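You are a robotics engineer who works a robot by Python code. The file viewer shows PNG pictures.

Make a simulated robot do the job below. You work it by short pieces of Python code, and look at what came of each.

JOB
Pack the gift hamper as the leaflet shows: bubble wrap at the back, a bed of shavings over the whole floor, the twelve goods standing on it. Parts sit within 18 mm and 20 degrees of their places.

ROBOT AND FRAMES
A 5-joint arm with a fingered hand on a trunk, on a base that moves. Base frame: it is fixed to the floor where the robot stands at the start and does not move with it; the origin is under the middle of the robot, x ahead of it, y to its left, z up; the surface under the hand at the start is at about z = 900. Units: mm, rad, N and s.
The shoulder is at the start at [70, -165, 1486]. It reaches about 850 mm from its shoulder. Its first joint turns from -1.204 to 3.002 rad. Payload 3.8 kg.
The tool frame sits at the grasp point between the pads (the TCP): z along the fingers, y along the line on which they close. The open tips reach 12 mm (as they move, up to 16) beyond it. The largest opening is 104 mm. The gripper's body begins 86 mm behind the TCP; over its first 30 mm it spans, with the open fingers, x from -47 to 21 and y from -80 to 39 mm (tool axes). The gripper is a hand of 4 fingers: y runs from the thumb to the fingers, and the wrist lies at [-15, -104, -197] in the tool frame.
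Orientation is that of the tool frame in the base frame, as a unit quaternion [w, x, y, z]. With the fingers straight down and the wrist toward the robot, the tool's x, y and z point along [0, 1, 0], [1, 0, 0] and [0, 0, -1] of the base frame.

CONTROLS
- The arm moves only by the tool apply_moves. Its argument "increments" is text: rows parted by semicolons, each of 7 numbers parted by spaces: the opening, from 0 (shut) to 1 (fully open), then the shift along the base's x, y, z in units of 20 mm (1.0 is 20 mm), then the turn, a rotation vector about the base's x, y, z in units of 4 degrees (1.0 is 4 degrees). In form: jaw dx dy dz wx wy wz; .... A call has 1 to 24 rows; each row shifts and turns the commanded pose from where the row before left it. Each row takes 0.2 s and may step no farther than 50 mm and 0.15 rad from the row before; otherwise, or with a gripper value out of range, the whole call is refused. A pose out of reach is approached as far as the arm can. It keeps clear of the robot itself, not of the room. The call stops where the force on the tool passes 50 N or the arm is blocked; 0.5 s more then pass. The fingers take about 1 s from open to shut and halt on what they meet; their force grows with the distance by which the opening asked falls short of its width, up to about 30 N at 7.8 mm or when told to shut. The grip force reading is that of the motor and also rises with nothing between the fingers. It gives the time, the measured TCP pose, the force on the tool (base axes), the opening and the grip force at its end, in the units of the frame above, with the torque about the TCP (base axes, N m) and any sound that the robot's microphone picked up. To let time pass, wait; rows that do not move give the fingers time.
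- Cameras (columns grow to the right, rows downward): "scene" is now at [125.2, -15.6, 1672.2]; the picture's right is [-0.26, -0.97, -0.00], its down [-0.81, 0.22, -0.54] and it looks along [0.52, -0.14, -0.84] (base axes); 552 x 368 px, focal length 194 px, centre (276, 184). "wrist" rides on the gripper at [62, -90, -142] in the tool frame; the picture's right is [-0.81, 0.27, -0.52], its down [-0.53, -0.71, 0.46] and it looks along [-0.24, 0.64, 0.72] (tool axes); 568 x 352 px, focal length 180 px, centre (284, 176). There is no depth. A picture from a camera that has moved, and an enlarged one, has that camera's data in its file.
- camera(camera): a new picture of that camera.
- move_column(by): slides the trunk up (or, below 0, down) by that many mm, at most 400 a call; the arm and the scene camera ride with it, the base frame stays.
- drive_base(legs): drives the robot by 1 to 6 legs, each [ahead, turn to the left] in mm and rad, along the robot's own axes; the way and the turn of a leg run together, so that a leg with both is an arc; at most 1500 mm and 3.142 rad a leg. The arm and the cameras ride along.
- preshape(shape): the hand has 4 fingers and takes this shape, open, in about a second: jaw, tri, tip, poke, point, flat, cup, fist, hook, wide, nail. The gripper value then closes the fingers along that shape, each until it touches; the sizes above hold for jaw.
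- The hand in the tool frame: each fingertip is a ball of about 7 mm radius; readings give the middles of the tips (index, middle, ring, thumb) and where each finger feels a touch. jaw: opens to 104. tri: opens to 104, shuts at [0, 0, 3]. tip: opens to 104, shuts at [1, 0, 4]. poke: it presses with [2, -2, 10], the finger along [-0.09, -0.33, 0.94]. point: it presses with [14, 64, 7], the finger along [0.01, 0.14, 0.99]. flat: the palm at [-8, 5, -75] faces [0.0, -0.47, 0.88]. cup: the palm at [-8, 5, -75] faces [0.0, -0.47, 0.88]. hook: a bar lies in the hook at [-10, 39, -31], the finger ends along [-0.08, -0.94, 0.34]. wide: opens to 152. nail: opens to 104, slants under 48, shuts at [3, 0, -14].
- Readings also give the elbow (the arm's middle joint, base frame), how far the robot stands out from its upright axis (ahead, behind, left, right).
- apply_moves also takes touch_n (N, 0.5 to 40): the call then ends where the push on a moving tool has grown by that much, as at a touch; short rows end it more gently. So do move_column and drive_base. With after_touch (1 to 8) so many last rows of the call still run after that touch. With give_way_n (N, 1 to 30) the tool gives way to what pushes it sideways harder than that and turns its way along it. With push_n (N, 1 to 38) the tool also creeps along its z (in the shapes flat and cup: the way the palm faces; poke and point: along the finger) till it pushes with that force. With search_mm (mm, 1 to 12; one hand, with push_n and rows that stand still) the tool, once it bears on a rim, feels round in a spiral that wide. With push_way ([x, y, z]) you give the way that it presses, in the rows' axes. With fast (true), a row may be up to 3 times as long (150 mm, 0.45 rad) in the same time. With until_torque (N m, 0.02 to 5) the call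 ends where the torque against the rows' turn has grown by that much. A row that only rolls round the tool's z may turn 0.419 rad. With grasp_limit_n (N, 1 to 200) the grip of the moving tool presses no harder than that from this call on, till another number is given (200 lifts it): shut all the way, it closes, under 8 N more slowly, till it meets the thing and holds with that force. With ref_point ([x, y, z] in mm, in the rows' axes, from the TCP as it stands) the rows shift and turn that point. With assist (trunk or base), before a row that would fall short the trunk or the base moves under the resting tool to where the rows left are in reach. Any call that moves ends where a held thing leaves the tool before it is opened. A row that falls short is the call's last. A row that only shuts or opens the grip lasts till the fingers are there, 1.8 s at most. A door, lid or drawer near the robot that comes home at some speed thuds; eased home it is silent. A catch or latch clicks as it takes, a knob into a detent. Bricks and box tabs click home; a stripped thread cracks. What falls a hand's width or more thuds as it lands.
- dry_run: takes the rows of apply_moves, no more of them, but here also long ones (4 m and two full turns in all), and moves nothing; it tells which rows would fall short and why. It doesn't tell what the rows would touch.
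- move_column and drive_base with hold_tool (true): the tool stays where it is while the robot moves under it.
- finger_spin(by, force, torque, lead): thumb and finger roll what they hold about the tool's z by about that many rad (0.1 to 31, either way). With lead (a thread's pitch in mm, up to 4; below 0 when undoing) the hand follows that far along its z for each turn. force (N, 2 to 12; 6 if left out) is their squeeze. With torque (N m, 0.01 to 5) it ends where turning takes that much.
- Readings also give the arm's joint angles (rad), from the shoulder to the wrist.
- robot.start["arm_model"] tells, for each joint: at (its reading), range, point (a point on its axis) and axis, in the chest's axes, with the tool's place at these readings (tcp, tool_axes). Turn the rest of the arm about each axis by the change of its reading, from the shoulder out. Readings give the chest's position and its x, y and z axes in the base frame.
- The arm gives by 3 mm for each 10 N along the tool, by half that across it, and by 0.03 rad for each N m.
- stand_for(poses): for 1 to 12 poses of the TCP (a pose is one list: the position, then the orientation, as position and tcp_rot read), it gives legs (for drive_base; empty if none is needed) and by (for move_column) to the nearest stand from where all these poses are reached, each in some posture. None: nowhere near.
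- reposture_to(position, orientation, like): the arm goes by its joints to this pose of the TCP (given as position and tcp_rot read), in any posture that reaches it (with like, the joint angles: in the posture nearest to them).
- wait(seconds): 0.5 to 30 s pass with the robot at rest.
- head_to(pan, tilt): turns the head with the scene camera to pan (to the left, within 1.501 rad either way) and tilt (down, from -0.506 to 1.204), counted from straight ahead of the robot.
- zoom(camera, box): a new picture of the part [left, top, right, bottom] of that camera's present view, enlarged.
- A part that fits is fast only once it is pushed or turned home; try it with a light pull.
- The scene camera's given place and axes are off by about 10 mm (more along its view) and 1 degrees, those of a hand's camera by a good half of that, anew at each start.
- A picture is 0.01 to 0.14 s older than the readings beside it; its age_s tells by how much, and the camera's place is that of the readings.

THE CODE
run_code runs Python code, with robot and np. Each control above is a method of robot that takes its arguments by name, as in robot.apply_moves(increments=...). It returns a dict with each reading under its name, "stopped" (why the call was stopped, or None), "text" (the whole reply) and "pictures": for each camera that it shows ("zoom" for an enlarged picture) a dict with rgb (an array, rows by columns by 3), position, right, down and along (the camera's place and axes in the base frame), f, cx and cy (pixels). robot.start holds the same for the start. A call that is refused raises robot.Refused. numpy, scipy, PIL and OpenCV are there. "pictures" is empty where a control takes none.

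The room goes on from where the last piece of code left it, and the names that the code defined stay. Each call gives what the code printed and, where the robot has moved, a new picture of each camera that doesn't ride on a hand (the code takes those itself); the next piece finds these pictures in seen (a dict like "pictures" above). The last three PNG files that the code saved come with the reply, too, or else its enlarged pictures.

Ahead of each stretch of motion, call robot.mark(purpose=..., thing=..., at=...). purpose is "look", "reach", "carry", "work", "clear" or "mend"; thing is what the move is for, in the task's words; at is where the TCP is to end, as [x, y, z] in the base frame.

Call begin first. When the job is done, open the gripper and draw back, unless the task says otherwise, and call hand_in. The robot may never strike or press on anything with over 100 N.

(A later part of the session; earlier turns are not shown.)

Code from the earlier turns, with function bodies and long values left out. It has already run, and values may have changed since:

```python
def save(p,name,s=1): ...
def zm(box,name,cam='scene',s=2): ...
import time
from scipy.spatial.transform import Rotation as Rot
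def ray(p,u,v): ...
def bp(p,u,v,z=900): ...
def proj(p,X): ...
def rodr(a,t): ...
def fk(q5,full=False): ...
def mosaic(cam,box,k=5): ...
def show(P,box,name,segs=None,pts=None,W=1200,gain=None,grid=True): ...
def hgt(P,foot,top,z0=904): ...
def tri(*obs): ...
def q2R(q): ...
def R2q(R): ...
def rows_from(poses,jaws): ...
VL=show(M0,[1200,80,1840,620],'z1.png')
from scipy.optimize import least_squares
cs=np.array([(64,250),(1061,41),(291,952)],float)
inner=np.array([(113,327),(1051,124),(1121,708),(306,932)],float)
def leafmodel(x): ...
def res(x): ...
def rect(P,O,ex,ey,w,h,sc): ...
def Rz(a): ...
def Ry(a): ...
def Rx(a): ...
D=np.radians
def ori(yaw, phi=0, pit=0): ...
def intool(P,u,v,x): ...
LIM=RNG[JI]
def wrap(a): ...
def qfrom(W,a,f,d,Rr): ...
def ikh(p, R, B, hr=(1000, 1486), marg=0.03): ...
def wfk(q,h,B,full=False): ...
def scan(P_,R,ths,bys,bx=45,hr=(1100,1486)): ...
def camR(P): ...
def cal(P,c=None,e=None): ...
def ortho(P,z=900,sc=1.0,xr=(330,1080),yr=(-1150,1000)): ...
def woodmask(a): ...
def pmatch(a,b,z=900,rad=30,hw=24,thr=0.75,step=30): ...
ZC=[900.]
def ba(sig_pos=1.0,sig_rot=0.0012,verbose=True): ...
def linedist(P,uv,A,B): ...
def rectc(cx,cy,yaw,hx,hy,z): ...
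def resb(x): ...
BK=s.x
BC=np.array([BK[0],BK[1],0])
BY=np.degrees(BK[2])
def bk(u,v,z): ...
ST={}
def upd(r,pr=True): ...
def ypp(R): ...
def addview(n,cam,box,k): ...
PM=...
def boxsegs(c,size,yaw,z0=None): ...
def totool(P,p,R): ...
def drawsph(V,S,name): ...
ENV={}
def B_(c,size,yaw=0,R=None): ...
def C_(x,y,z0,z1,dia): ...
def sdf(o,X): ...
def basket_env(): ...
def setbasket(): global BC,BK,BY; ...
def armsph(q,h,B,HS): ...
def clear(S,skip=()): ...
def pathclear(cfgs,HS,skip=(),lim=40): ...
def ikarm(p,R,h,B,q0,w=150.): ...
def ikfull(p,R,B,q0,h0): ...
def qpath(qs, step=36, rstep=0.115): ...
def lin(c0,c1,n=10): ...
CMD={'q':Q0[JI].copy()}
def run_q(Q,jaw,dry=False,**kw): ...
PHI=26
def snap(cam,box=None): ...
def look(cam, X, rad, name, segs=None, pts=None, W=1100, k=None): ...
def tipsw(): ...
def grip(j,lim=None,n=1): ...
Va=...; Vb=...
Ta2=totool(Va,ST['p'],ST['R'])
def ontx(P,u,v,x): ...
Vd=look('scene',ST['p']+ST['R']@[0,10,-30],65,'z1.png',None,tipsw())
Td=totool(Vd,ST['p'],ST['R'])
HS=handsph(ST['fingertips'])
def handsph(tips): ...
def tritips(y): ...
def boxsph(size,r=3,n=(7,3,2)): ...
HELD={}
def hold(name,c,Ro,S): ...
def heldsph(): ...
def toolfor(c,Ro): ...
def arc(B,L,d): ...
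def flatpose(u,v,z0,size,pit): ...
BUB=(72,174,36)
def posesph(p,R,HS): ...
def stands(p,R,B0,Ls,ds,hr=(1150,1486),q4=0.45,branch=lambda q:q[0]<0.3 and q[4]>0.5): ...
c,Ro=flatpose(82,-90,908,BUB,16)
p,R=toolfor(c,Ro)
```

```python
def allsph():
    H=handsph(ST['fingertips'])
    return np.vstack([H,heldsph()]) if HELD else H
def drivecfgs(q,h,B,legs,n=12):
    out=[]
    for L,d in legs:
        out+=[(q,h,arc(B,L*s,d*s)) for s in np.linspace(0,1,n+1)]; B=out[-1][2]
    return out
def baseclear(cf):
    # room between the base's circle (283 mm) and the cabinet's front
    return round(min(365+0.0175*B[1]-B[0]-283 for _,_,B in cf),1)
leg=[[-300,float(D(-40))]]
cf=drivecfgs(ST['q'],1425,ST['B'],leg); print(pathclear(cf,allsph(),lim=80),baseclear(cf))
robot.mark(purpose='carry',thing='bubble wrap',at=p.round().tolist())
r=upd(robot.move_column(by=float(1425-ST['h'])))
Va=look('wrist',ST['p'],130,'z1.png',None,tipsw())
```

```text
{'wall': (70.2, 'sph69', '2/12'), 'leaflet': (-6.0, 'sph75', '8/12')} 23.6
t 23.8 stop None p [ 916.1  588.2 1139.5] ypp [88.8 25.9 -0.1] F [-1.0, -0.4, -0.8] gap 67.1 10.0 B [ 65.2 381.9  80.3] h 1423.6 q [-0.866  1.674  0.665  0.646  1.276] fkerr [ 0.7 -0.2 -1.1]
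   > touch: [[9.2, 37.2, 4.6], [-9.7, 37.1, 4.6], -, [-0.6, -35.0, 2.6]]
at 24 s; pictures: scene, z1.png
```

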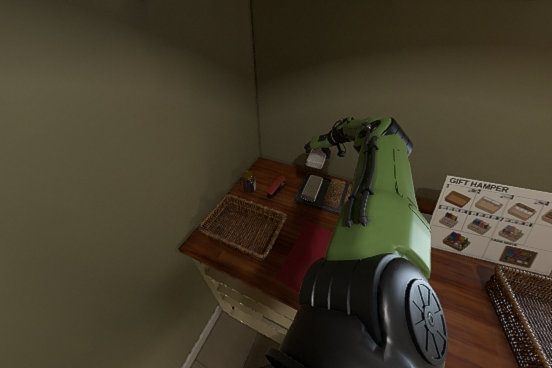

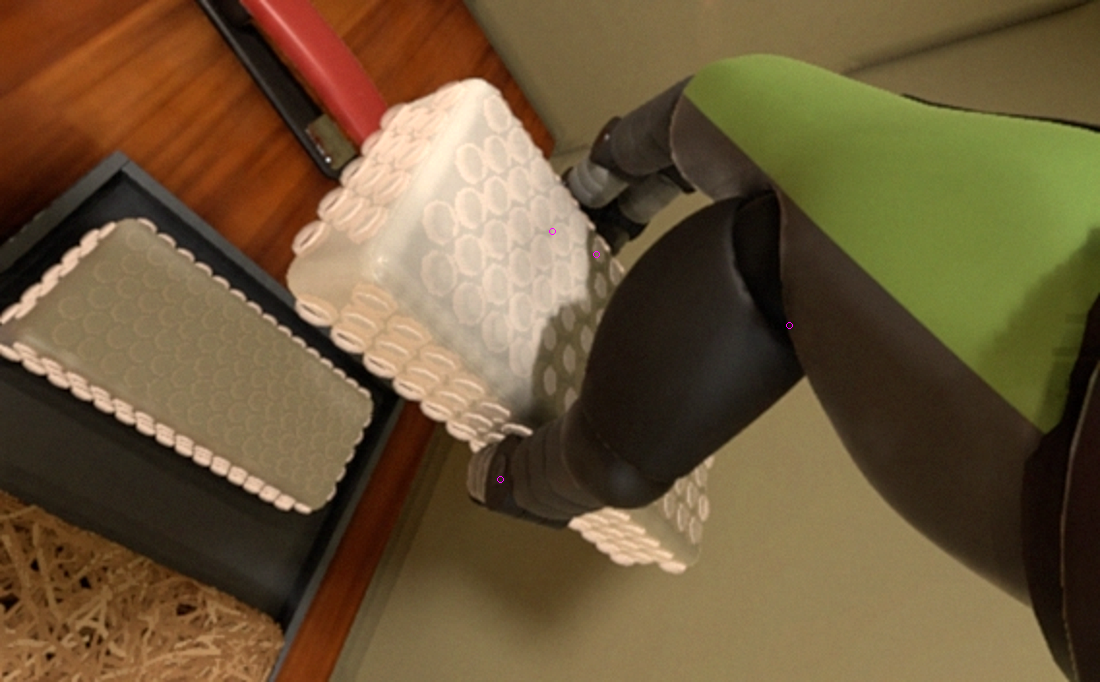

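```python
CVL=cal(VL)
def resl(x):
    O,ex,ez=leafmodel(x); w,h,a,b,c,d=x[5:]
    P=[O+ez*h,O+ez*h+ex*w,O]; I=[O+ex*a+ez*d,O+ex*b+ez*d,O+ex*b+ez*c,O+ex*a+ez*c]
    return np.r_[(proj(CVL,P)-cs).ravel(),(proj(CVL,I)-inner).ravel()]
s=least_squares(resl,[760,72,0,0.3,0,400,300,10,390,10,260]); LO,Lex,Lez=leafmodel(s.x); LW,LH=s.x[5:7]; print(LO,LO+Lez*LH,LO+Lez*LH+Lex*LW,LW,LH)
ENV['leaflet']=[B_(LO+Lex*LW/2+Lez*LH/2,(8,LW+6,LH+6),R=Rot.from_rotvec(s.x[2:5]).as_matrix())]
Bp=arc(ST['B'],*leg[0]); qp,hp=[s for s in ikh(p,R,Bp) if s[0][0]<0.3 and s[0][4]>0.5][0]; print(qp,hp)
Q=qpath([CMD['q'],qp])
print('arm first',pathclear([(q,ST['h'],ST['B']) for q in Q]+drivecfgs(qp,ST['h'],ST['B'],leg),allsph(),lim=80),wfk(qp,ST['h'],ST['B'])[0])
print('base first',pathclear(drivecfgs(ST['q'],ST['h'],ST['B'],leg)+[(q,ST['h'],Bp) for q in Q],allsph(),lim=80))
print('down',pathclear(lin((qp,ST['h'],Bp),(qp,hp,Bp)),allsph(),lim=80))
```

```text
[789.52   79.946 902.   ] [ 939.429   92.946 1163.043] [ 974.925 -326.407 1163.543] 420.8532950248162 301.3060512475035
[-0.639  1.344  0.756 -0.043  1.454] 1312.5295653175294
arm first {'wall': (31.4, 'sph69', '6/22'), 'A': (72.1, 'sph101', '9/22'), 'B': (72.1, 'sph71', '9/22'), 'C': (72.1, 'sph71', '11/22'), 'leaflet': (-12.0, 'sph31', '15/22'), 'basket': (13.1, 'sph101', '20/22')} [ 960.937  468.391 1052.903]
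base first {'wall': (70.0, 'sph70', '2/22'), 'leaflet': (-4.7, 'sph66', '7/22'), 'basket': (31.0, 'sph65', '22/22')}
down {'basket': (8.8, 'sph0', '10/10'), 'floor': (2.0, 'sph101', '10/10'), 'counter': (9.0, 'sph101', '10/10')}
at 24 s; pictures: none, as the robot has not moved
```

```python
S_=allsph()
for L,d,B,q,h in stands(p,R,ST['B'],range(-500,-299,50),range(-42,-29,3),hr=(1250,1400)):
    cf=drivecfgs(ST['q'],ST['h'],ST['B'],[[L,D(d)]],16)
    print(L,d,np.round(B[:2]),q.round(2),round(h),pathclear(cf,S_,lim=60))
```

```text
-450 -33 [-131.  -16.] [-0.99  1.56  1.05 -0.38  1.92] 1313 {'leaflet': (-6.3, 'sph76', '9/16')}
-400 -42 [-135.   46.] [-1.06  1.76  0.97 -0.22  2.02] 1258 {'leaflet': (-6.5, 'sph69', '10/16')}
-400 -39 [-126.   39.] [-0.97  1.63  0.99 -0.26  1.9 ] 1280 {'leaflet': (-5.2, 'sph73', '9/16')}
-400 -36 [-118.   34.] [-0.84  1.47  0.98 -0.28  1.73] 1308 {'leaflet': (-6.6, 'sph75', '10/16')}
-400 -33 [-109.   28.] [-0.43  1.16  0.76 -0.21  1.25] 1379 {'leaflet': (-5.7, 'sph74', '9/16')}
-350 -42 [-110.   88.] [-0.88  1.59  0.93 -0.16  1.78] 1268 {'leaflet': (-6.8, 'sph73', '9/16')}
-350 -39 [-102.   82.] [-0.76  1.44  0.89 -0.17  1.62] 1301 {'leaflet': (-6.9, 'sph72', '8/16')}
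-350 -36 [-95.  77.] [-0.55  1.25  0.76 -0.13  1.36] 1350 {'leaflet': (-5.6, 'sph74', '9/16')}
-300 -42 [-85. 130.] [-0.73  1.44  0.81 -0.06  1.56] 1287 {'leaflet': (-4.8, 'sph72', '8/16')}
-300 -39 [-78. 125.] [-0.59  1.29  0.71 -0.03  1.39] 1327 {'leaflet': (-6.9, 'sph73', '10/16')}
-300 -36 [-72. 121.] [-0.41  1.16  0.51  0.07  1.2 ] 1368 {'leaflet': (-5.9, 'sph72', '9/16')}
at 24 s; pictures: none, as the robot has not moved
```

```python
def findcarry(q0,q1,h,B0,legs,S,zmin=1090):
    # a joint pose between q0 and q1 with the hand drawn in, clear all through the drive
    B1=B0
    for L,d in legs: B1=arc(B1,L,d)
    best=None
    for s in (0.3,0.5,0.7,1.0):
        for de in (0,0.2,0.4,0.6):
            for d2 in (0,0.1,0.2,0.3):
                qc=q0+(q1-q0)*s+np.array([0,d2,de,-de*0.8,0])
                if wfk(qc,h,B0)[0][2]<zmin: continue
                cf=lin((q0,h,B0),(qc,h,B0),4)[2:]+drivecfgs(qc,h,B0,legs,10)
                c=min([v[0] for v in pathclear(cf,S,lim=200).values()]+[200])
                ln=np.linalg.norm(fk(qc)[0]-fk(q0)[0])+np.linalg.norm(fk(qc)[0]-fk(q1)[0])+60*(np.linalg.norm(qc-q0)+np.linalg.norm(qc-q1))
                cost=ln+20*max(0,45-c)
                if best is None or cost<best[0]: best=(cost,qc,c)
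    return best[1],best[2]
t=time.time()
qc,c_=findcarry(CMD['q'],qp,ST['h'],ST['B'],leg,S_); print(qc,c_,wfk(qc,ST['h'],ST['B'])[0],wfk(qc,ST['h'],Bp)[0],time.time()-t)
print(pathclear([(q,ST['h'],ST['B']) for q in qpath([CMD['q'],qc])]+drivecfgs(qc,ST['h'],ST['B'],leg,24)+[(q,ST['h'],Bp) for q in qpath([qc,qp])],S_,lim=80))
for dh in (-10,-5,5,10): print(dh,ikarm(p,R,hp+dh,Bp,qp)[1:])
```

```text
[-0.797  1.876  0.892  0.28   1.327] 34.6 [ 907.979  727.838 1216.484] [ 787.506 -150.138 1216.484] 0.9156491756439209
{'wall': (51.4, 'sph69', '15/42'), 'leaflet': (33.7, 'sph77', '23/42'), 'basket': (31.0, 'sph65', '42/42')}
-10 (np.float64(0.15649845501158902), np.float64(1.3927285621487866))
-5 (np.float64(0.060237104161168654), np.float64(0.6155925285319933))
5 (np.float64(0.04777294383713503), np.float64(0.5928784456485118))
10 (np.float64(0.08099346104516576), np.float64(1.0778556982561738))
at 24 s; pictures: none, as the robot has not moved
```

```python
def radial(p,B,dr):
    d=np.array([p[0]-B[0],p[1]-B[1],0]); return np.array(p)+d/np.linalg.norm(d)*dr
for dr,z in ((-50,1225),(-170,1125),(-200,1125)):
    pc=radial(p,Bp,dr); pc[2]=z
    qc,e1,e2=ikarm(pc,R,ST['h'],Bp,qp)
    print(dr,z,qc,e2,pathclear([(q,ST['h'],ST['B']) for q in qpath([CMD['q'],qc])]+drivecfgs(qc,ST['h'],ST['B'],leg,24),S_,lim=100))
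```

```text
-50 1225 [-1.058  1.664  0.099  1.209  2.03 ] 33.35208661513191 {'wall': (68.8, 'sph70', '4/33'), 'leaflet': (-2.3, 'sph69', '19/33')}
-170 1125 [-0.92   1.47   0.362  1.422  1.846] 60.242587144283554 {'wall': (82.8, 'sph65', '0/35'), 'A': (82.8, 'sph69', '10/35'), 'B': (82.8, 'sph69', '13/35'), 'C': (82.8, 'sph69', '15/35'), 'leaflet': (42.2, 'sph70', '21/35'), 'basket': (23.8, 'sph69', '28/35')}
-200 1125 [-0.915  1.449  0.381  1.527  1.84 ] 67.39942879197476 {'wall': (82.8, 'sph65', '0/35'), 'A': (79.2, 'sph69', '8/35'), 'B': (78.7, 'sph69', '13/35'), 'C': (87.9, 'sph69', '15/35'), 'leaflet': (72.7, 'sph70', '21/35'), 'basket': (19.0, 'sph69', '28/35')}
at 24 s; pictures: none, as the robot has not moved
```

```python
def ikarm(p,R,h,B,q0,w=150.,wy=None,wp=5.):
    wy=w if wy is None else wy
    def res(q):
        a,b=wfk(q,h,B); E=b@R.T; z=E[:,2]
        return np.r_[(a-p)*wp,z[0]*w,z[1]*w,(1-z[2])*w,np.arctan2(E[1,0]-E[0,1],E[0,0]+E[1,1])*wy]
    s=least_squares(res,np.clip(q0,LIM[:,0]+.031,LIM[:,1]-.031),bounds=(LIM[:,0]+.03,LIM[:,1]-.03))
    a,b=wfk(s.x,h,B); E=b@R.T
    return s.x,round(np.linalg.norm(a-p),1),(round(np.degrees(np.arccos(min(1,E[2,2]))),1),round(np.degrees(np.arctan2(E[1,0]-E[0,1],E[0,0]+E[1,1])),1))
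Rflat=toolfor(*flatpose(82,-90,908,BUB,0))[1]
for dr,z in ((-50,1225),(-130,1125),(-160,1125),(-160,1160)):
    pc=radial(p,Bp,dr); pc[2]=z
    qc,e1,e2=ikarm(pc,Rflat,ST['h'],Bp,qp,wy=25)
    print(dr,z,qc,e1,e2,pathclear([(q,ST['h'],ST['B']) for q in qpath([CMD['q'],qc])]+drivecfgs(qc,ST['h'],ST['B'],leg,24),S_,lim=100))
```

```text
-50 1225 [-0.819  1.593  0.109  1.36   1.076] 0.2 (np.float64(2.3), np.float64(55.2)) {'wall': (69.6, 'sph66', '3/31'), 'leaflet': (28.2, 'sph65', '18/31')}
-130 1125 [-0.844  1.454  0.328  1.501  0.585] 0.3 (np.float64(3.5), np.float64(83.7)) {'wall': (82.8, 'sph65', '0/33'), 'leaflet': (17.1, 'sph65', '20/33'), 'basket': (87.8, 'sph65', '30/33')}
-160 1125 [-0.898  1.46   0.35   1.632  0.43 ] 0.4 (np.float64(4.3), np.float64(95.8)) {'wall': (82.8, 'sph65', '0/35'), 'leaflet': (50.3, 'sph65', '22/35'), 'basket': (87.6, 'sph65', '31/35')}
-160 1160 [-0.899  1.5    0.262  1.759  0.428] 0.4 (np.float64(4.5), np.float64(99.0)) {'wall': (82.8, 'sph65', '0/35'), 'leaflet': (69.3, 'sph65', '22/35')}
at 24 s; pictures: none, as the robot has not moved
```

```python
def findcarry(q0,q1,h,B0,legs,S,want=40,h1=None,skip=()):
    from scipy.optimize import minimize
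    B1=B0
    for L,d in legs: B1=arc(B1,L,d)
    h1=h if h1 is None else h1
    def clr(qc):
        return min([v[0] for v in pathclear(drivecfgs(qc,h,B0,legs,12),S,skip,lim=200).values()]+[200])
    def cost(qc):
        ln=np.linalg.norm(fk(qc)[0]-fk(q0)[0])+np.linalg.norm(fk(qc)[0]-fk(q1)[0])+100*(np.linalg.norm(qc-q0)+np.linalg.norm(qc-q1))
        return ln+20*max(0,want-clr(qc))+1e4*np.sum(np.maximum(0,LIM[:,0]+.1-qc)+np.maximum(0,qc-LIM[:,1]+.1))
    out=[]
    for dq in ([0,0.25,0,0,0],[0,0.1,0.7,-0.6,0],[0,0,0.9,-0.5,0]):
        x0=(q0+q1)/2+dq
        s=minimize(cost,x0,method='Nelder-Mead',options=dict(maxfev=150,initial_simplex=np.vstack([x0,x0+0.15*np.eye(5)])))
        out.append((round(s.fun),s.x,clr(s.x)))
    return sorted(out,key=lambda a:a[0])
for c_,qc,cl in findcarry(CMD['q'],qp,ST['h'],ST['B'],leg,S_):
    pc,Rc=wfk(qc,ST['h'],ST['B']); print(c_,qc,cl,pc,ypp(Rc),np.degrees(np.arccos((Rc@HELD['R'])[2,2])))
```

```text
453 [-0.724  1.722  0.512  0.783  1.309] 40.4 [ 940.392  614.902 1233.593] [84.5 28.1  9.5] 8.900454145914521
772 [-0.672  1.63   1.433 -0.012  1.279] 43.2 [ 743.325  745.973 1087.507] [86.6 21.  12.3] 12.518263789616555
772 [-0.715  1.679  1.441 -0.062  1.392] 40.0 [ 746.39   745.061 1087.319] [82.8 19.6 11.2] 12.259250793169095
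at 24 s; pictures: none, as the robot has not moved
```

```python
qc=np.array([-0.724,1.722,0.512,0.783,1.309])
r=run_q(qpath([CMD['q'],qc]),0)
if not r['stopped']:
    r=upd(robot.drive_base(legs=leg))
    r=upd(robot.wait(seconds=0.5))
    print(Bp[:2],np.degrees(Bp[2]))
    Wn=snap('wrist'); save(Wn,'w.png',2)
```

```text
t 24.9 stop None p [ 939.5  614.7 1232.8] ypp [84.5 28.   9.3] F [0.4, 0.3, 0.5] gap 67.1 10.4 B [ 65.9 382.9  80.3] h 1427.2 q [-0.728  1.719  0.517  0.775  1.309] fkerr [-1.7 -0.1 -1.3]
   > touch: [[8.8, 36.8, 4.2], [-8.9, 37.5, 4.5], -, [-0.2, -34.8, 2.8]]
   > joints allow a turn about the tool's z of: [0.0, 0.0]
t 27.8 stop None p [ 742.4 -252.7 1231.1] ypp [44.6 28.   9.4] F [-0.3, -0.5, 0.5] gap 66.8 10.4 B [-78.2 129.9  40.5] h 1425.9 q [-0.726  1.717  0.518  0.773  1.307] fkerr [-0.4 -0.3 -1.2]
   > touch: [[8.7, 36.9, 4.7], [-8.2, 37.8, 3.8], -, [0.2, -35.6, 2.9]]
t 28.3 stop None p [ 742.1 -253.2 1231.2] ypp [44.7 28.   9.4] F [0.1, 0.0, -0.1] gap 66.8 9.8 B [-78.6 129.4  40.5] h 1425.9 q [-0.726  1.717  0.518  0.773  1.307] fkerr [-0.2 -0.2 -1.1]
   > mean force: [-0.03, 0.34, -0.44]
   > touch: [[8.9, 37.3, 3.7], [-9.5, 37.3, 3.7], -, [0.0, -35.2, 3.1]]
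(np.float64(-80.46541905065276), np.float64(126.58637068377567)) 40.29371913452588
at 28 s; pictures: scene, w.png
```

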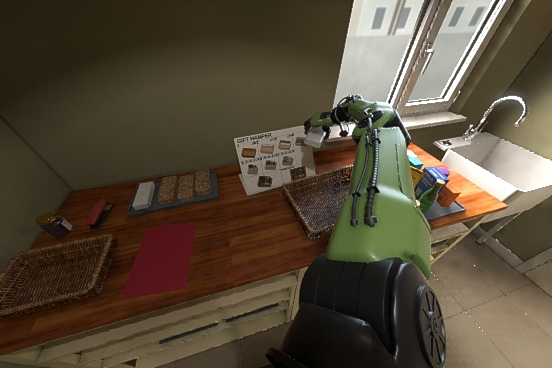

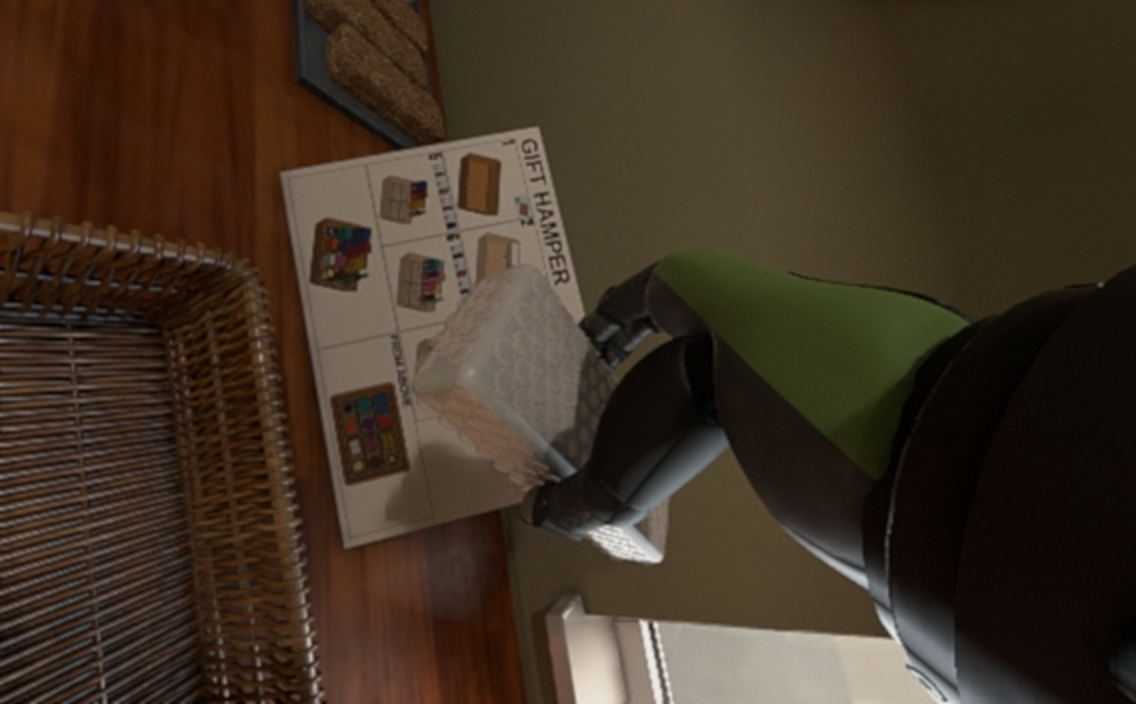

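```python
M3=addview('M3','scene',[30,110,530,320],5); MW3=addview('MW3','wrist',[0,0,300,352],3)
PM+=pmatch('M1','M3',ZC[0],rad=10,thr=0.85,step=30)+pmatch('M1','MW3',ZC[0],rad=10,thr=0.8,step=20)+pmatch('M0','M3',ZC[0],rad=10,thr=0.85,step=30)
ba(); setbasket()
pl=snap('wrist',[148,186,238,246]); show(pl,[0,0,568,352],'z1.png',grid=False)
def rimsegs():
    R_=rectc(*BK[:3],*BK[3:6]); F=rectc(*BK[:3],*BK[6:9]); 
    def dens(L): L=L+L[:1]; return [[a+(b-a)*s,a+(b-a)*(s+.1)] for a,b in zip(L[:-1],L[1:]) for s in np.arange(0,1,.1)]
    return dens(R_)+dens(F)
show(cal(MW3),[0,250,700,1056],'z2.png',segs=rimsegs(),W=800)
Vp=show(cal(M3),[460,260,980,560],'z3.png')
```

```text
scene [10.417  4.769  3.845] [-13.276 -10.166 -10.393] +- [0.721 1.034 1.067] [0.832 1.039 1.244]
wrist [-3.35  -2.208  0.855] [ 1.18  -1.192  0.504] +- [1.219 1.32  1.208] [1.101 1.175 1.614]
zc 900.4651419800413 1.7126304737980735
M0 [-0.4 -0.1 -0.1] [0.2 0.5 0. ]
M1 [-0.  -0.   0.1] [-0.2  0.1 -0.1]
MW0 [-0.8  0.3  0. ] [ 0.7 -0.3  0.3]
M2 [0.1 0.4 0.1] [ 0.1 -0.4 -0. ]
MW2 [-0.1  0.2 -0.4] [-0.3 -0.5 -0.6]
M3 [-0.  -0.2  0. ] [ 0.  -0.   0.2]
MW3 [0.5 0.3 0.6] [-0.2  0.1  0.3]
{('M0', 'M1'): (233, np.float64(0.15)), ('M0', 'MW0'): (77, np.float64(0.69)), ('M1', 'M2'): (162, np.float64(0.35)), ('M1', 'MW2'): (38, np.float64(0.57)), ('M0', 'M2'): (138, np.float64(0.41)), ('M1', 'M3'): (230, np.float64(0.22)), ('M1', 'MW3'): (27, np.float64(0.27)), ('M0', 'M3'): (229, np.float64(0.22))}
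[0.6 0.6 0.1 0.1 0.3 0.3 0.5 0.5 0.1 0.1 0.3 0.3 0.4 0.4 0.  0.  0.3 0.3 0.1 0.1 0.  0. ]
[[-1.  -0.9  0.5]
 [ 1.6  0.1  0.5]
 [-1.1 -0.1 -1.1]
 [ 3.5 -1.3  1.2]]
[ 582.656 -313.597    0.079  147.398  212.306 1000.539  124.023  189.092  910.102] 4.531060500905889
at 28 s; pictures: z1.png, z2.png, z3.png
```

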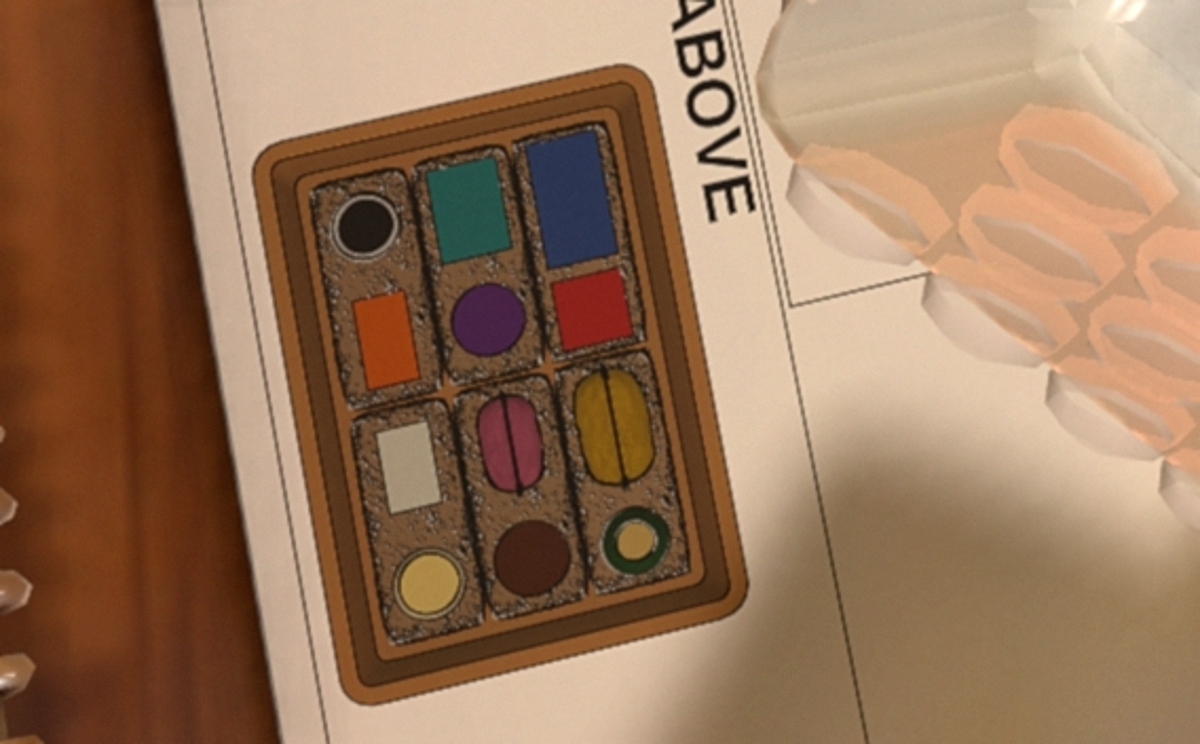

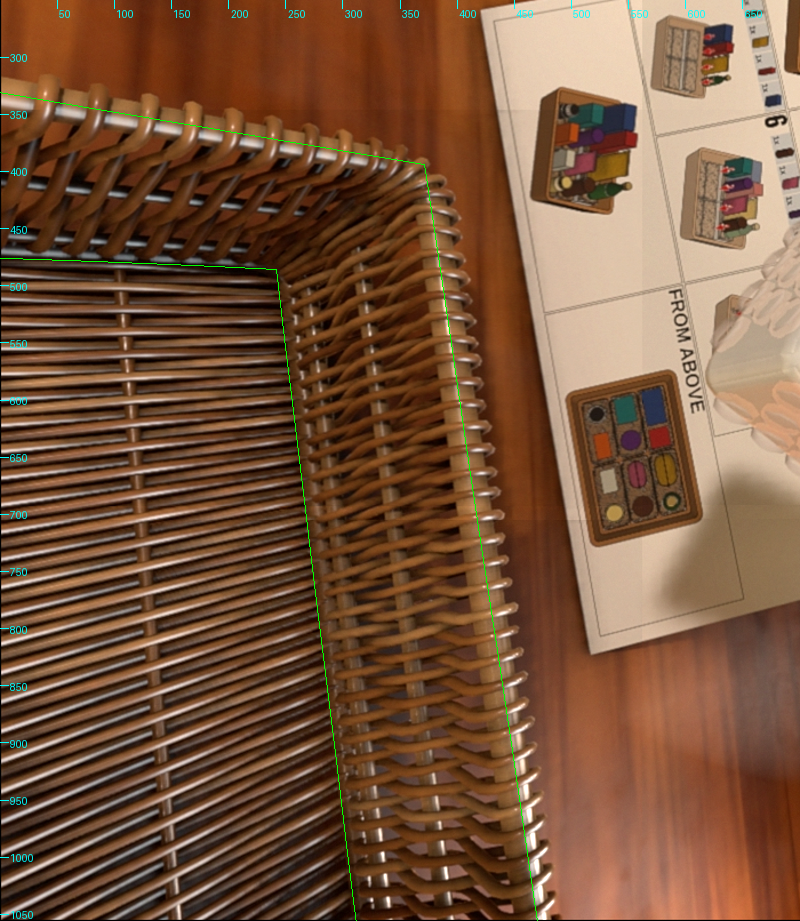

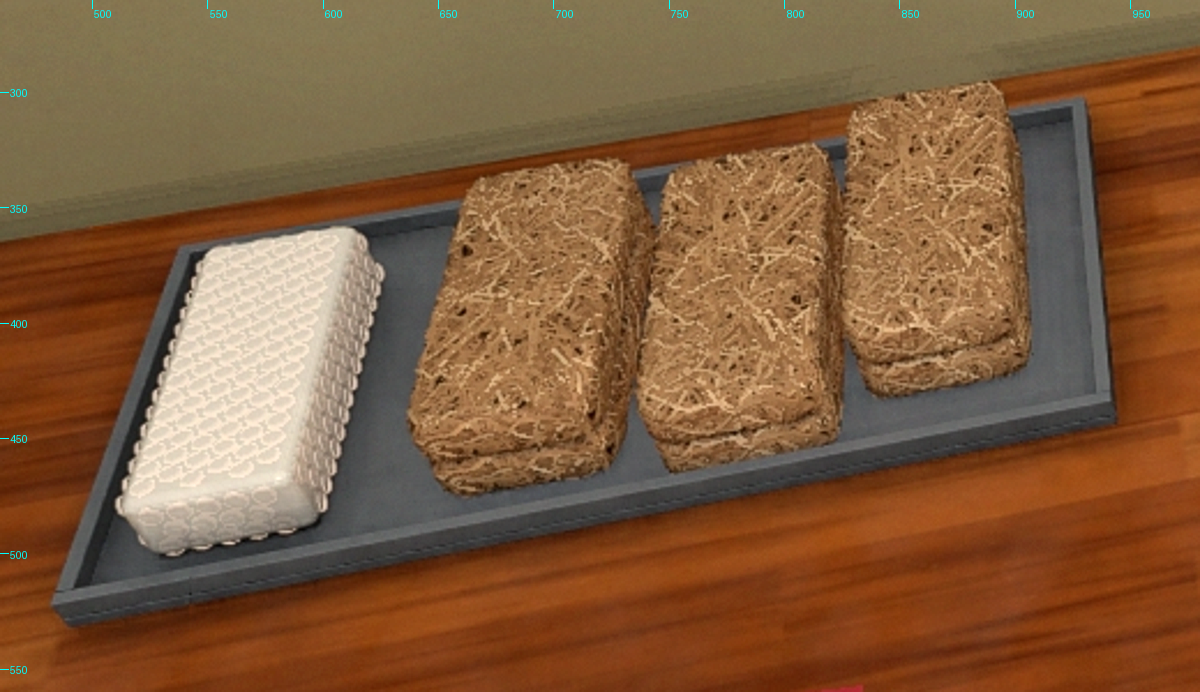

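```python
def near(p,R,B,q0,hr=(1050,1490)):
    s=ikh(p,R,B,hr)
    return min(s,key=lambda a:np.linalg.norm(a[0]-q0)) if s else (None,None)
def heldsegs(size,p=None,R=None):
    p=ST['p'] if p is None else p; R=ST['R'] if R is None else R
    return [[p+R@(HELD['c']+HELD['R']@x) for x in s] for s in boxsegs([0,0,0],size,0)]
c,Ro=flatpose(84,-90,909,BUB,16); p,R=toolfor(c,Ro)
qp,hp=near(p,R,ST['B'],qp); print(p,qp,hp)
Q=qpath([CMD['q'],qp]); S_=allsph()
print(pathclear([(q,ST['h'],ST['B']) for q in Q],S_,lim=80),pathclear(lin((qp,ST['h'],ST['B']),(qp,hp,ST['B'])),S_))
r=run_q(Q,0)
Va=look('wrist',ST['p'],150,'z1.png',heldsegs(BUB)+rimsegs(),tipsw()); Vb=look('scene',ST['p'],170,'z2.png',heldsegs(BUB)+rimsegs(),tipsw())
```

```text
[ 662.91  -382.596  942.517] [-0.635  1.34   0.738 -0.029  1.451] 1313.457652796363
{'basket': (32.2, 'sph65', '8/8')} {'basket': (7.1, 'sph0', '10/10'), 'floor': (3.0, 'sph101', '10/10'), 'counter': (10.0, 'sph101', '10/10')}
t 30.2 stop None p [ 660.9 -383.6 1052.7] ypp [-3.  24.8 17.5] F [-0.6, 0.5, 0.0] gap 66.8 9.6 B [-77.8 128.8  40.5] h 1426.5 q [-0.616  1.325  0.731 -0.024  1.429] fkerr [-1.2 -0.5  1.2]
   > touch: [[8.9, 36.9, 4.2], [-8.9, 37.0, 4.1], -, [0.6, -35.2, 3.6]]
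   > joints allow a turn about the tool's z of: [0.349, 0.0]
at 30 s; pictures: scene, z1.png, z2.png
```

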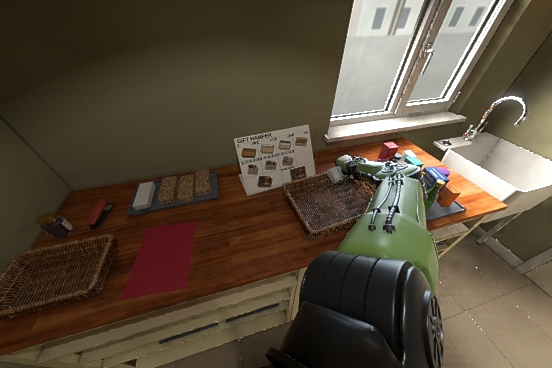

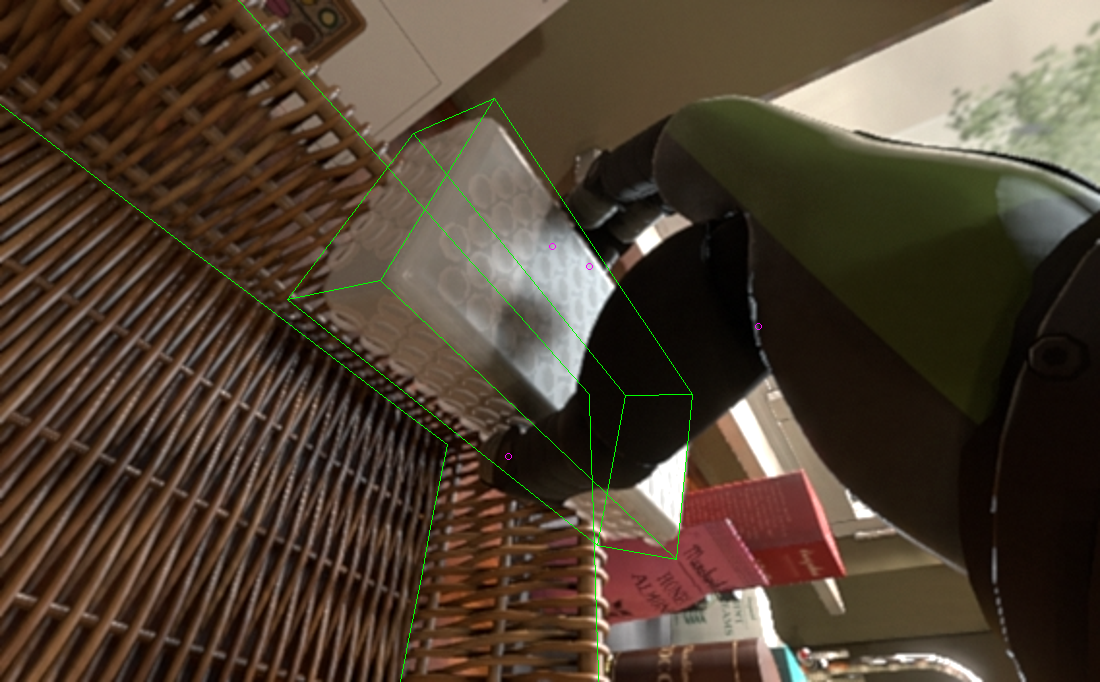

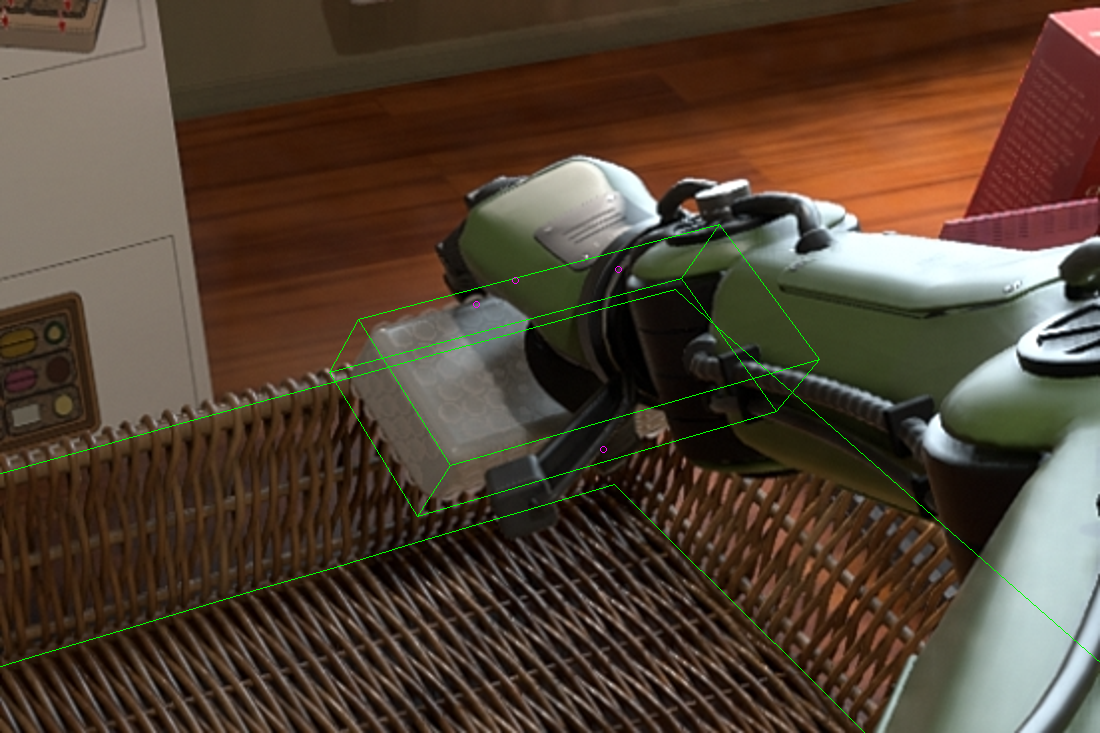

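```python
def heldpose():
    c=ST['p']+ST['R']@HELD['c']; Ro=ST['R']@HELD['R']
    l=Rz(-D(BY))@(c-BC); e=Rot.from_matrix(Rz(-D(BY))@Ro).as_euler('ZYX',degrees=True)
    S=heldsph(); zmin=((ST['p']+S[:,:3]@ST['R'].T)[:,2]-S[:,3]).min()
    print('   held at u,v,z',l.round(1),'yaw,pitch,roll',e.round(1),'lowest',round(zmin,1)); return l
heldpose()
r=upd(robot.move_column(by=-114.0,touch_n=2.5)); heldpose()
Va=look('wrist',ST['p'],130,'z1.png',heldsegs(BUB)+rimsegs(),tipsw()); Vb=look('scene',ST['p'],170,'z2.png',heldsegs(BUB)+rimsegs(),tipsw())
```

```text
held at u,v,z [  75.6  -90.8 1046.4] yaw,pitch,roll [ -0.  -16.    0.1] lowest 1019.7
t 37.8 stop the force on the tool changed by as much as was asked; the commanded pose is now the measured one p [ 660.2 -384.1  939.9] ypp [-3.  24.8 17.3] F [0.1, 0.8, 0.5] gap 65.9 10.1 B [-79.2 128.9  40.5] h 1313.7 q [-0.641  1.339  0.738 -0.026  1.454] fkerr [-0.4 -0.4 -1.6]
   > touch: [[10.4, 36.1, 3.6], [-10.3, 36.3, 4.3], -, [1.4, -35.2, 3.3]]
   > stopped: the force on the tool changed by as much as was asked; the commanded pose is now the measured one
   held at u,v,z [ 74.8 -91.3 933.6] yaw,pitch,roll [ -0.  -15.8   0.1] lowest 906.9
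at 38 s; pictures: scene, z1.png, z2.png
```

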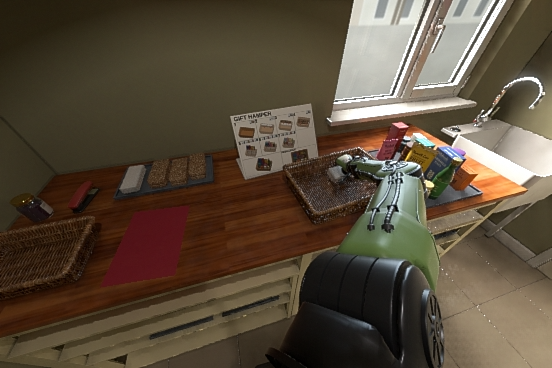

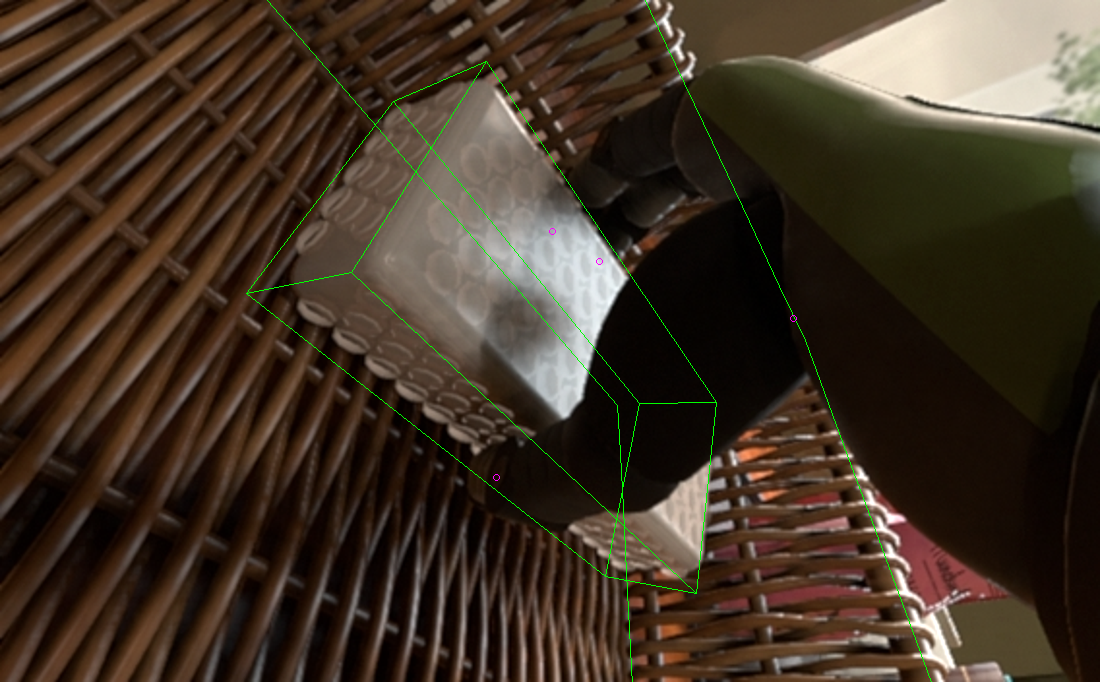

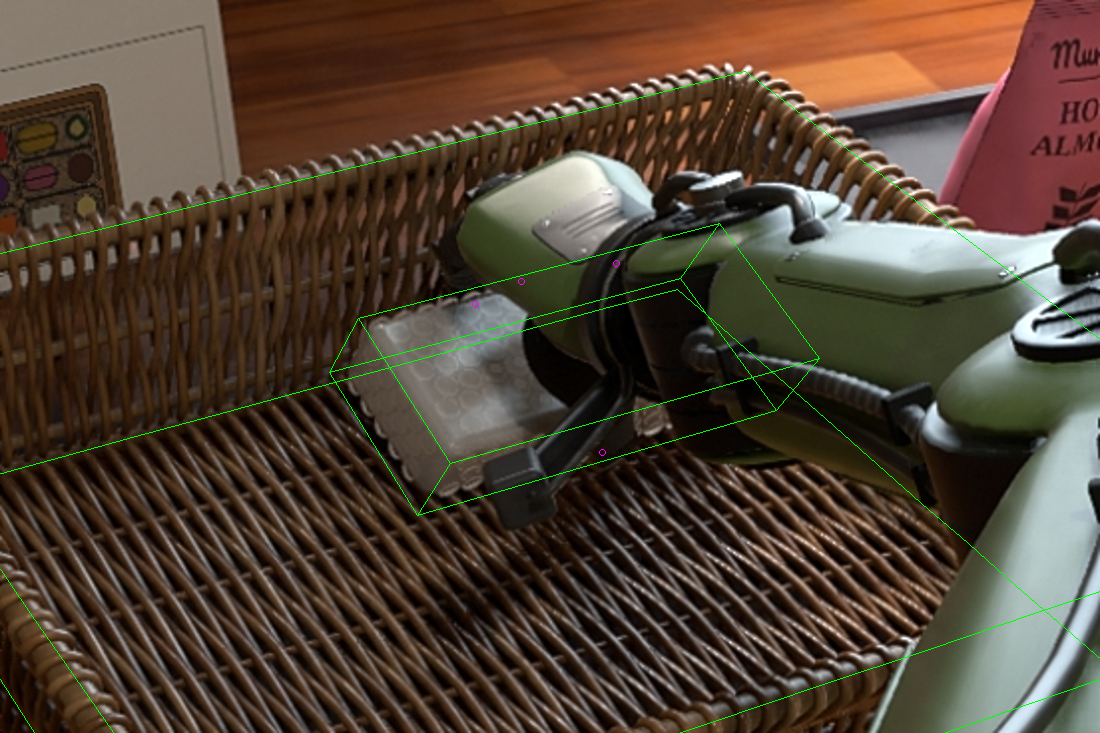

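```python
robot.mark(purpose='clear',thing='bubble wrap',at=(ST['p']+[0,0,110]).round().tolist())
r=grip(0.78)
sg=boxsegs(bk(81,-91,908+18),BUB,BY)
Va=look('wrist',ST['p'],130,'z1.png',sg+rimsegs(),tipsw()); Vb=look('scene',ST['p'],170,'z2.png',sg+rimsegs(),tipsw())
```

```text
t 39.1 stop None p [ 661.5 -383.5  939.7] ypp [-3.  24.9 17.4] F [-0.3, -0.6, -0.1] gap 81.0 0.0 B [-78.9 128.6  40.5] h 1313.7 q [-0.635  1.335  0.735 -0.024  1.449] fkerr [ 1.   0.7 -0.9]
   > mean force: [0.15, 0.41, 0.07]
   > joints allow a turn about the tool's z of: [0.0, 0.0]
   tips [[8.6, 48.6, 3.6], [-7.3, 46.9, 3.8], [-25.1, -6.5, -56.7], [-0.9, -49.2, 3.2]]
at 39 s; pictures: scene, z1.png, z2.png
```

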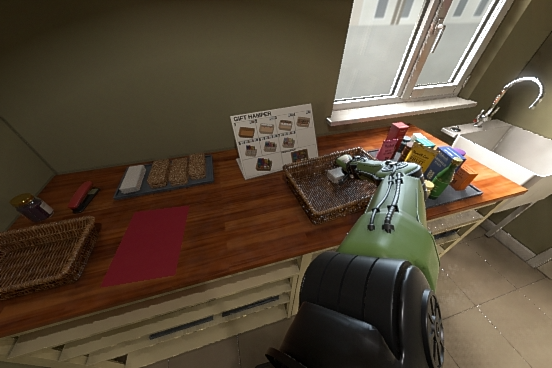

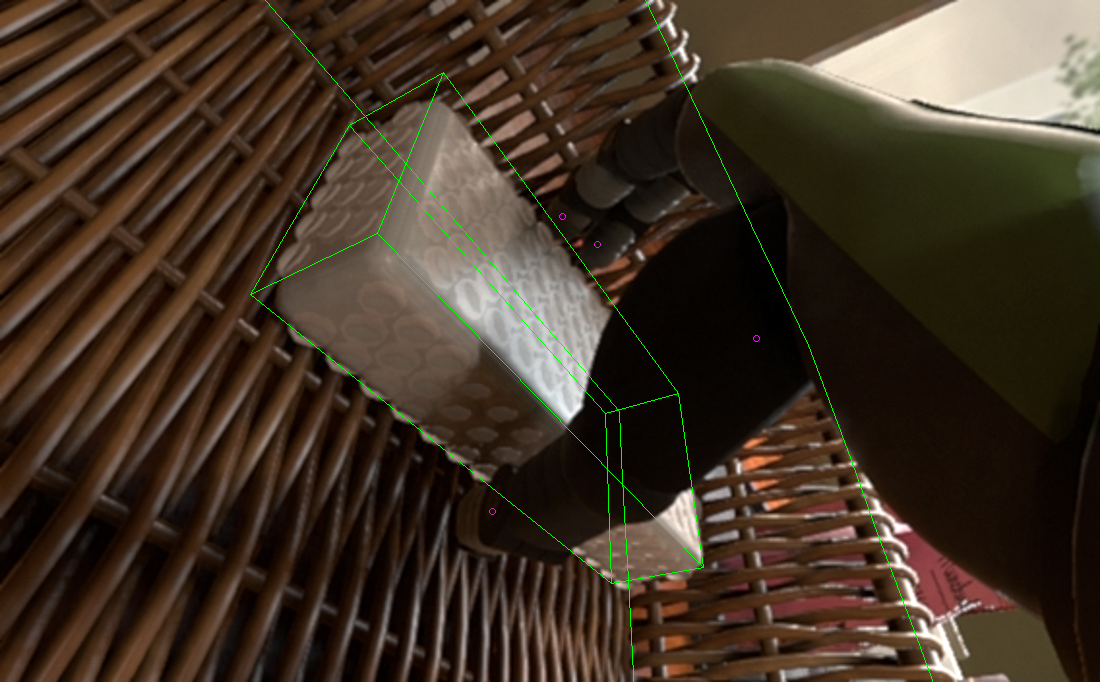

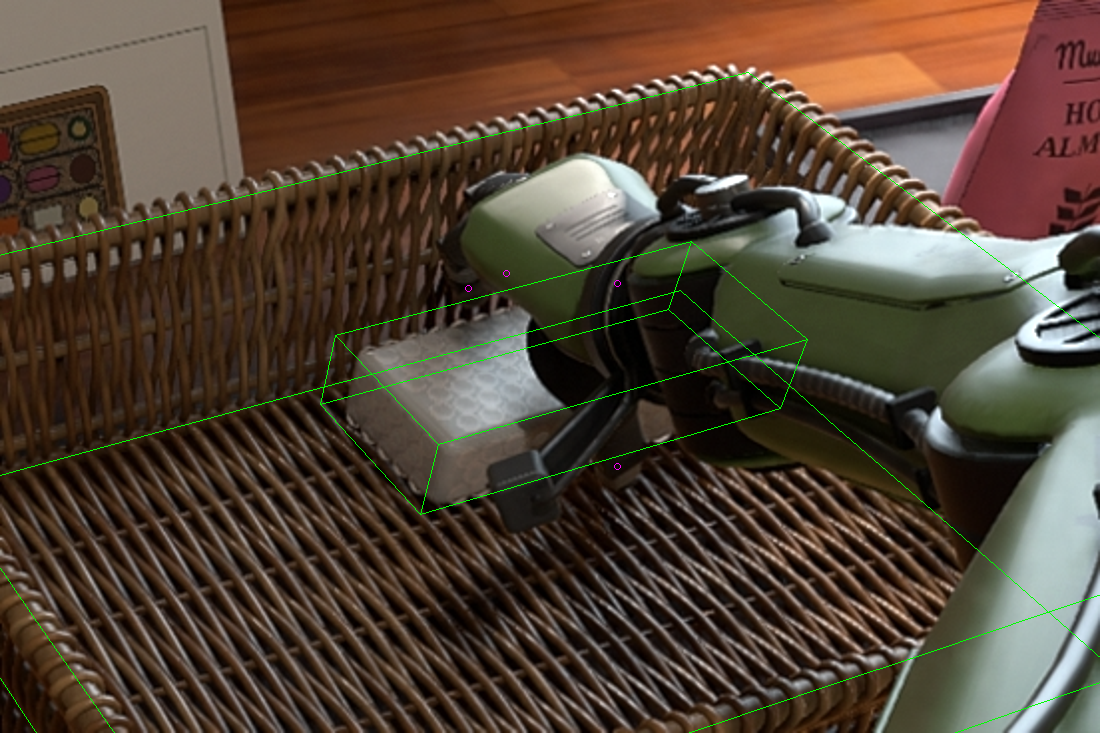

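```python
HELD.clear(); CMD['q']=ST['q'].copy()
ENV['b1']=[B_(bk(79,-93,925),(72,170,36),BY)]
def ikq(p,R,q0,h=None,B=None,**k):
    return ikarm(p,R,ST['h'] if h is None else h,ST['B'] if B is None else B,q0,**k)
def liftqs(offs,q0=None,h=None,B=None,wy=100):
    q=CMD['q'] if q0 is None else q0; h=ST['h'] if h is None else h; B=ST['B'] if B is None else B
    p0,R0_=wfk(q,h,B); out=[q]
    for o in offs:
        q,e1,e2=ikarm(p0+o,R0_,h,B,q,wy=wy); out.append(q); print('   wp',np.round(o),e1,e2[0],e2[1])
    return out
def cfgs(Q,h=None,B=None,sub=3):
    h=ST['h'] if h is None else h; B=ST['B'] if B is None else B
    return [(a+(b-a)*s,h,B) for a,b in zip(Q[:-1],Q[1:]) for s in np.arange(sub)/sub]+[(Q[-1],h,B)]
def legto(B0,x,th):
    d=D(th)-B0[2]; u=np.array(arc(B0,1.,d))-B0; L=(x-B0[0])/u[0]; return [[float(L),float(d)]]
Vp2=show(cal(M3),[460,260,980,560],'z1.png',segs=boxsegs([929,590,922],(170,68,34),-1.3))
leg=legto(ST['B'],65,80); Bn=arc(ST['B'],*leg[0]); print(leg,Bn)
Rg=ori(88.7,PHI); pg=np.array([916,589,932.]); qg,hg=near(pg,Rg,Bn,qc); print(qg,hg)
S_=handsph(tritips(49))
L_=liftqs([Rz(D(BY))@[-3,0,35],Rz(D(BY))@[-25,10,80],Rz(D(BY))@[-50,40,125]])
for c_,qc,cl in findcarry(L_[-1],qg,ST['h'],ST['B'],leg,S_):
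    print(c_,qc,cl,wfk(qc,ST['h'],ST['B'])[0],wfk(qc,ST['h'],Bn)[0],pathclear(cfgs(qpath(L_+[qc])),S_),pathclear(cfgs(qpath([qc,qg]),B=Bn),S_))
```

```text
[[295.8624123486101, 0.6892206937698829]] (np.float64(65.00000000000205), np.float64(380.4266615184962), 1.3962634015954636)
[-0.867  1.686  0.669  0.642  1.285] 1211.462461711714
   wp [-3. -0. 35.] 1.2 8.0 4.5
   wp [-26.   8.  80.] 1.4 13.1 23.1
   wp [-53.  36. 125.] 1.7 17.5 37.3
266 [-0.561  1.488  0.245  1.292  1.428] 40.3 [ 634.134 -292.401 1084.944] [ 883.008  508.967 1084.944] {'basket': (2.5, 'sph0', '0/36'), 'floor': (9.7, 'sph30', '0/36'), 'counter': (16.7, 'sph30', '0/36'), 'b1': (0.3, 'sph0', '0/36')} {}
278 [-0.869  1.652  0.393  1.234  1.175] 40.2 [ 643.144 -267.732 1068.16 ] [ 874.273  533.734 1068.16 ] {'basket': (2.5, 'sph0', '0/45'), 'floor': (9.7, 'sph30', '0/45'), 'counter': (16.7, 'sph30', '0/45'), 'b1': (0.3, 'sph0', '0/45')} {}
282 [-0.588  1.54   0.296  1.258  1.227] 40.2 [ 654.872 -281.515 1097.699] [ 892.089  530.556 1097.699] {'basket': (2.5, 'sph0', '0/39'), 'floor': (9.7, 'sph30', '0/39'), 'counter': (16.7, 'sph30', '0/39'), 'b1': (0.3, 'sph0', '0/39')} {}
at 39 s; pictures: z1.png
```

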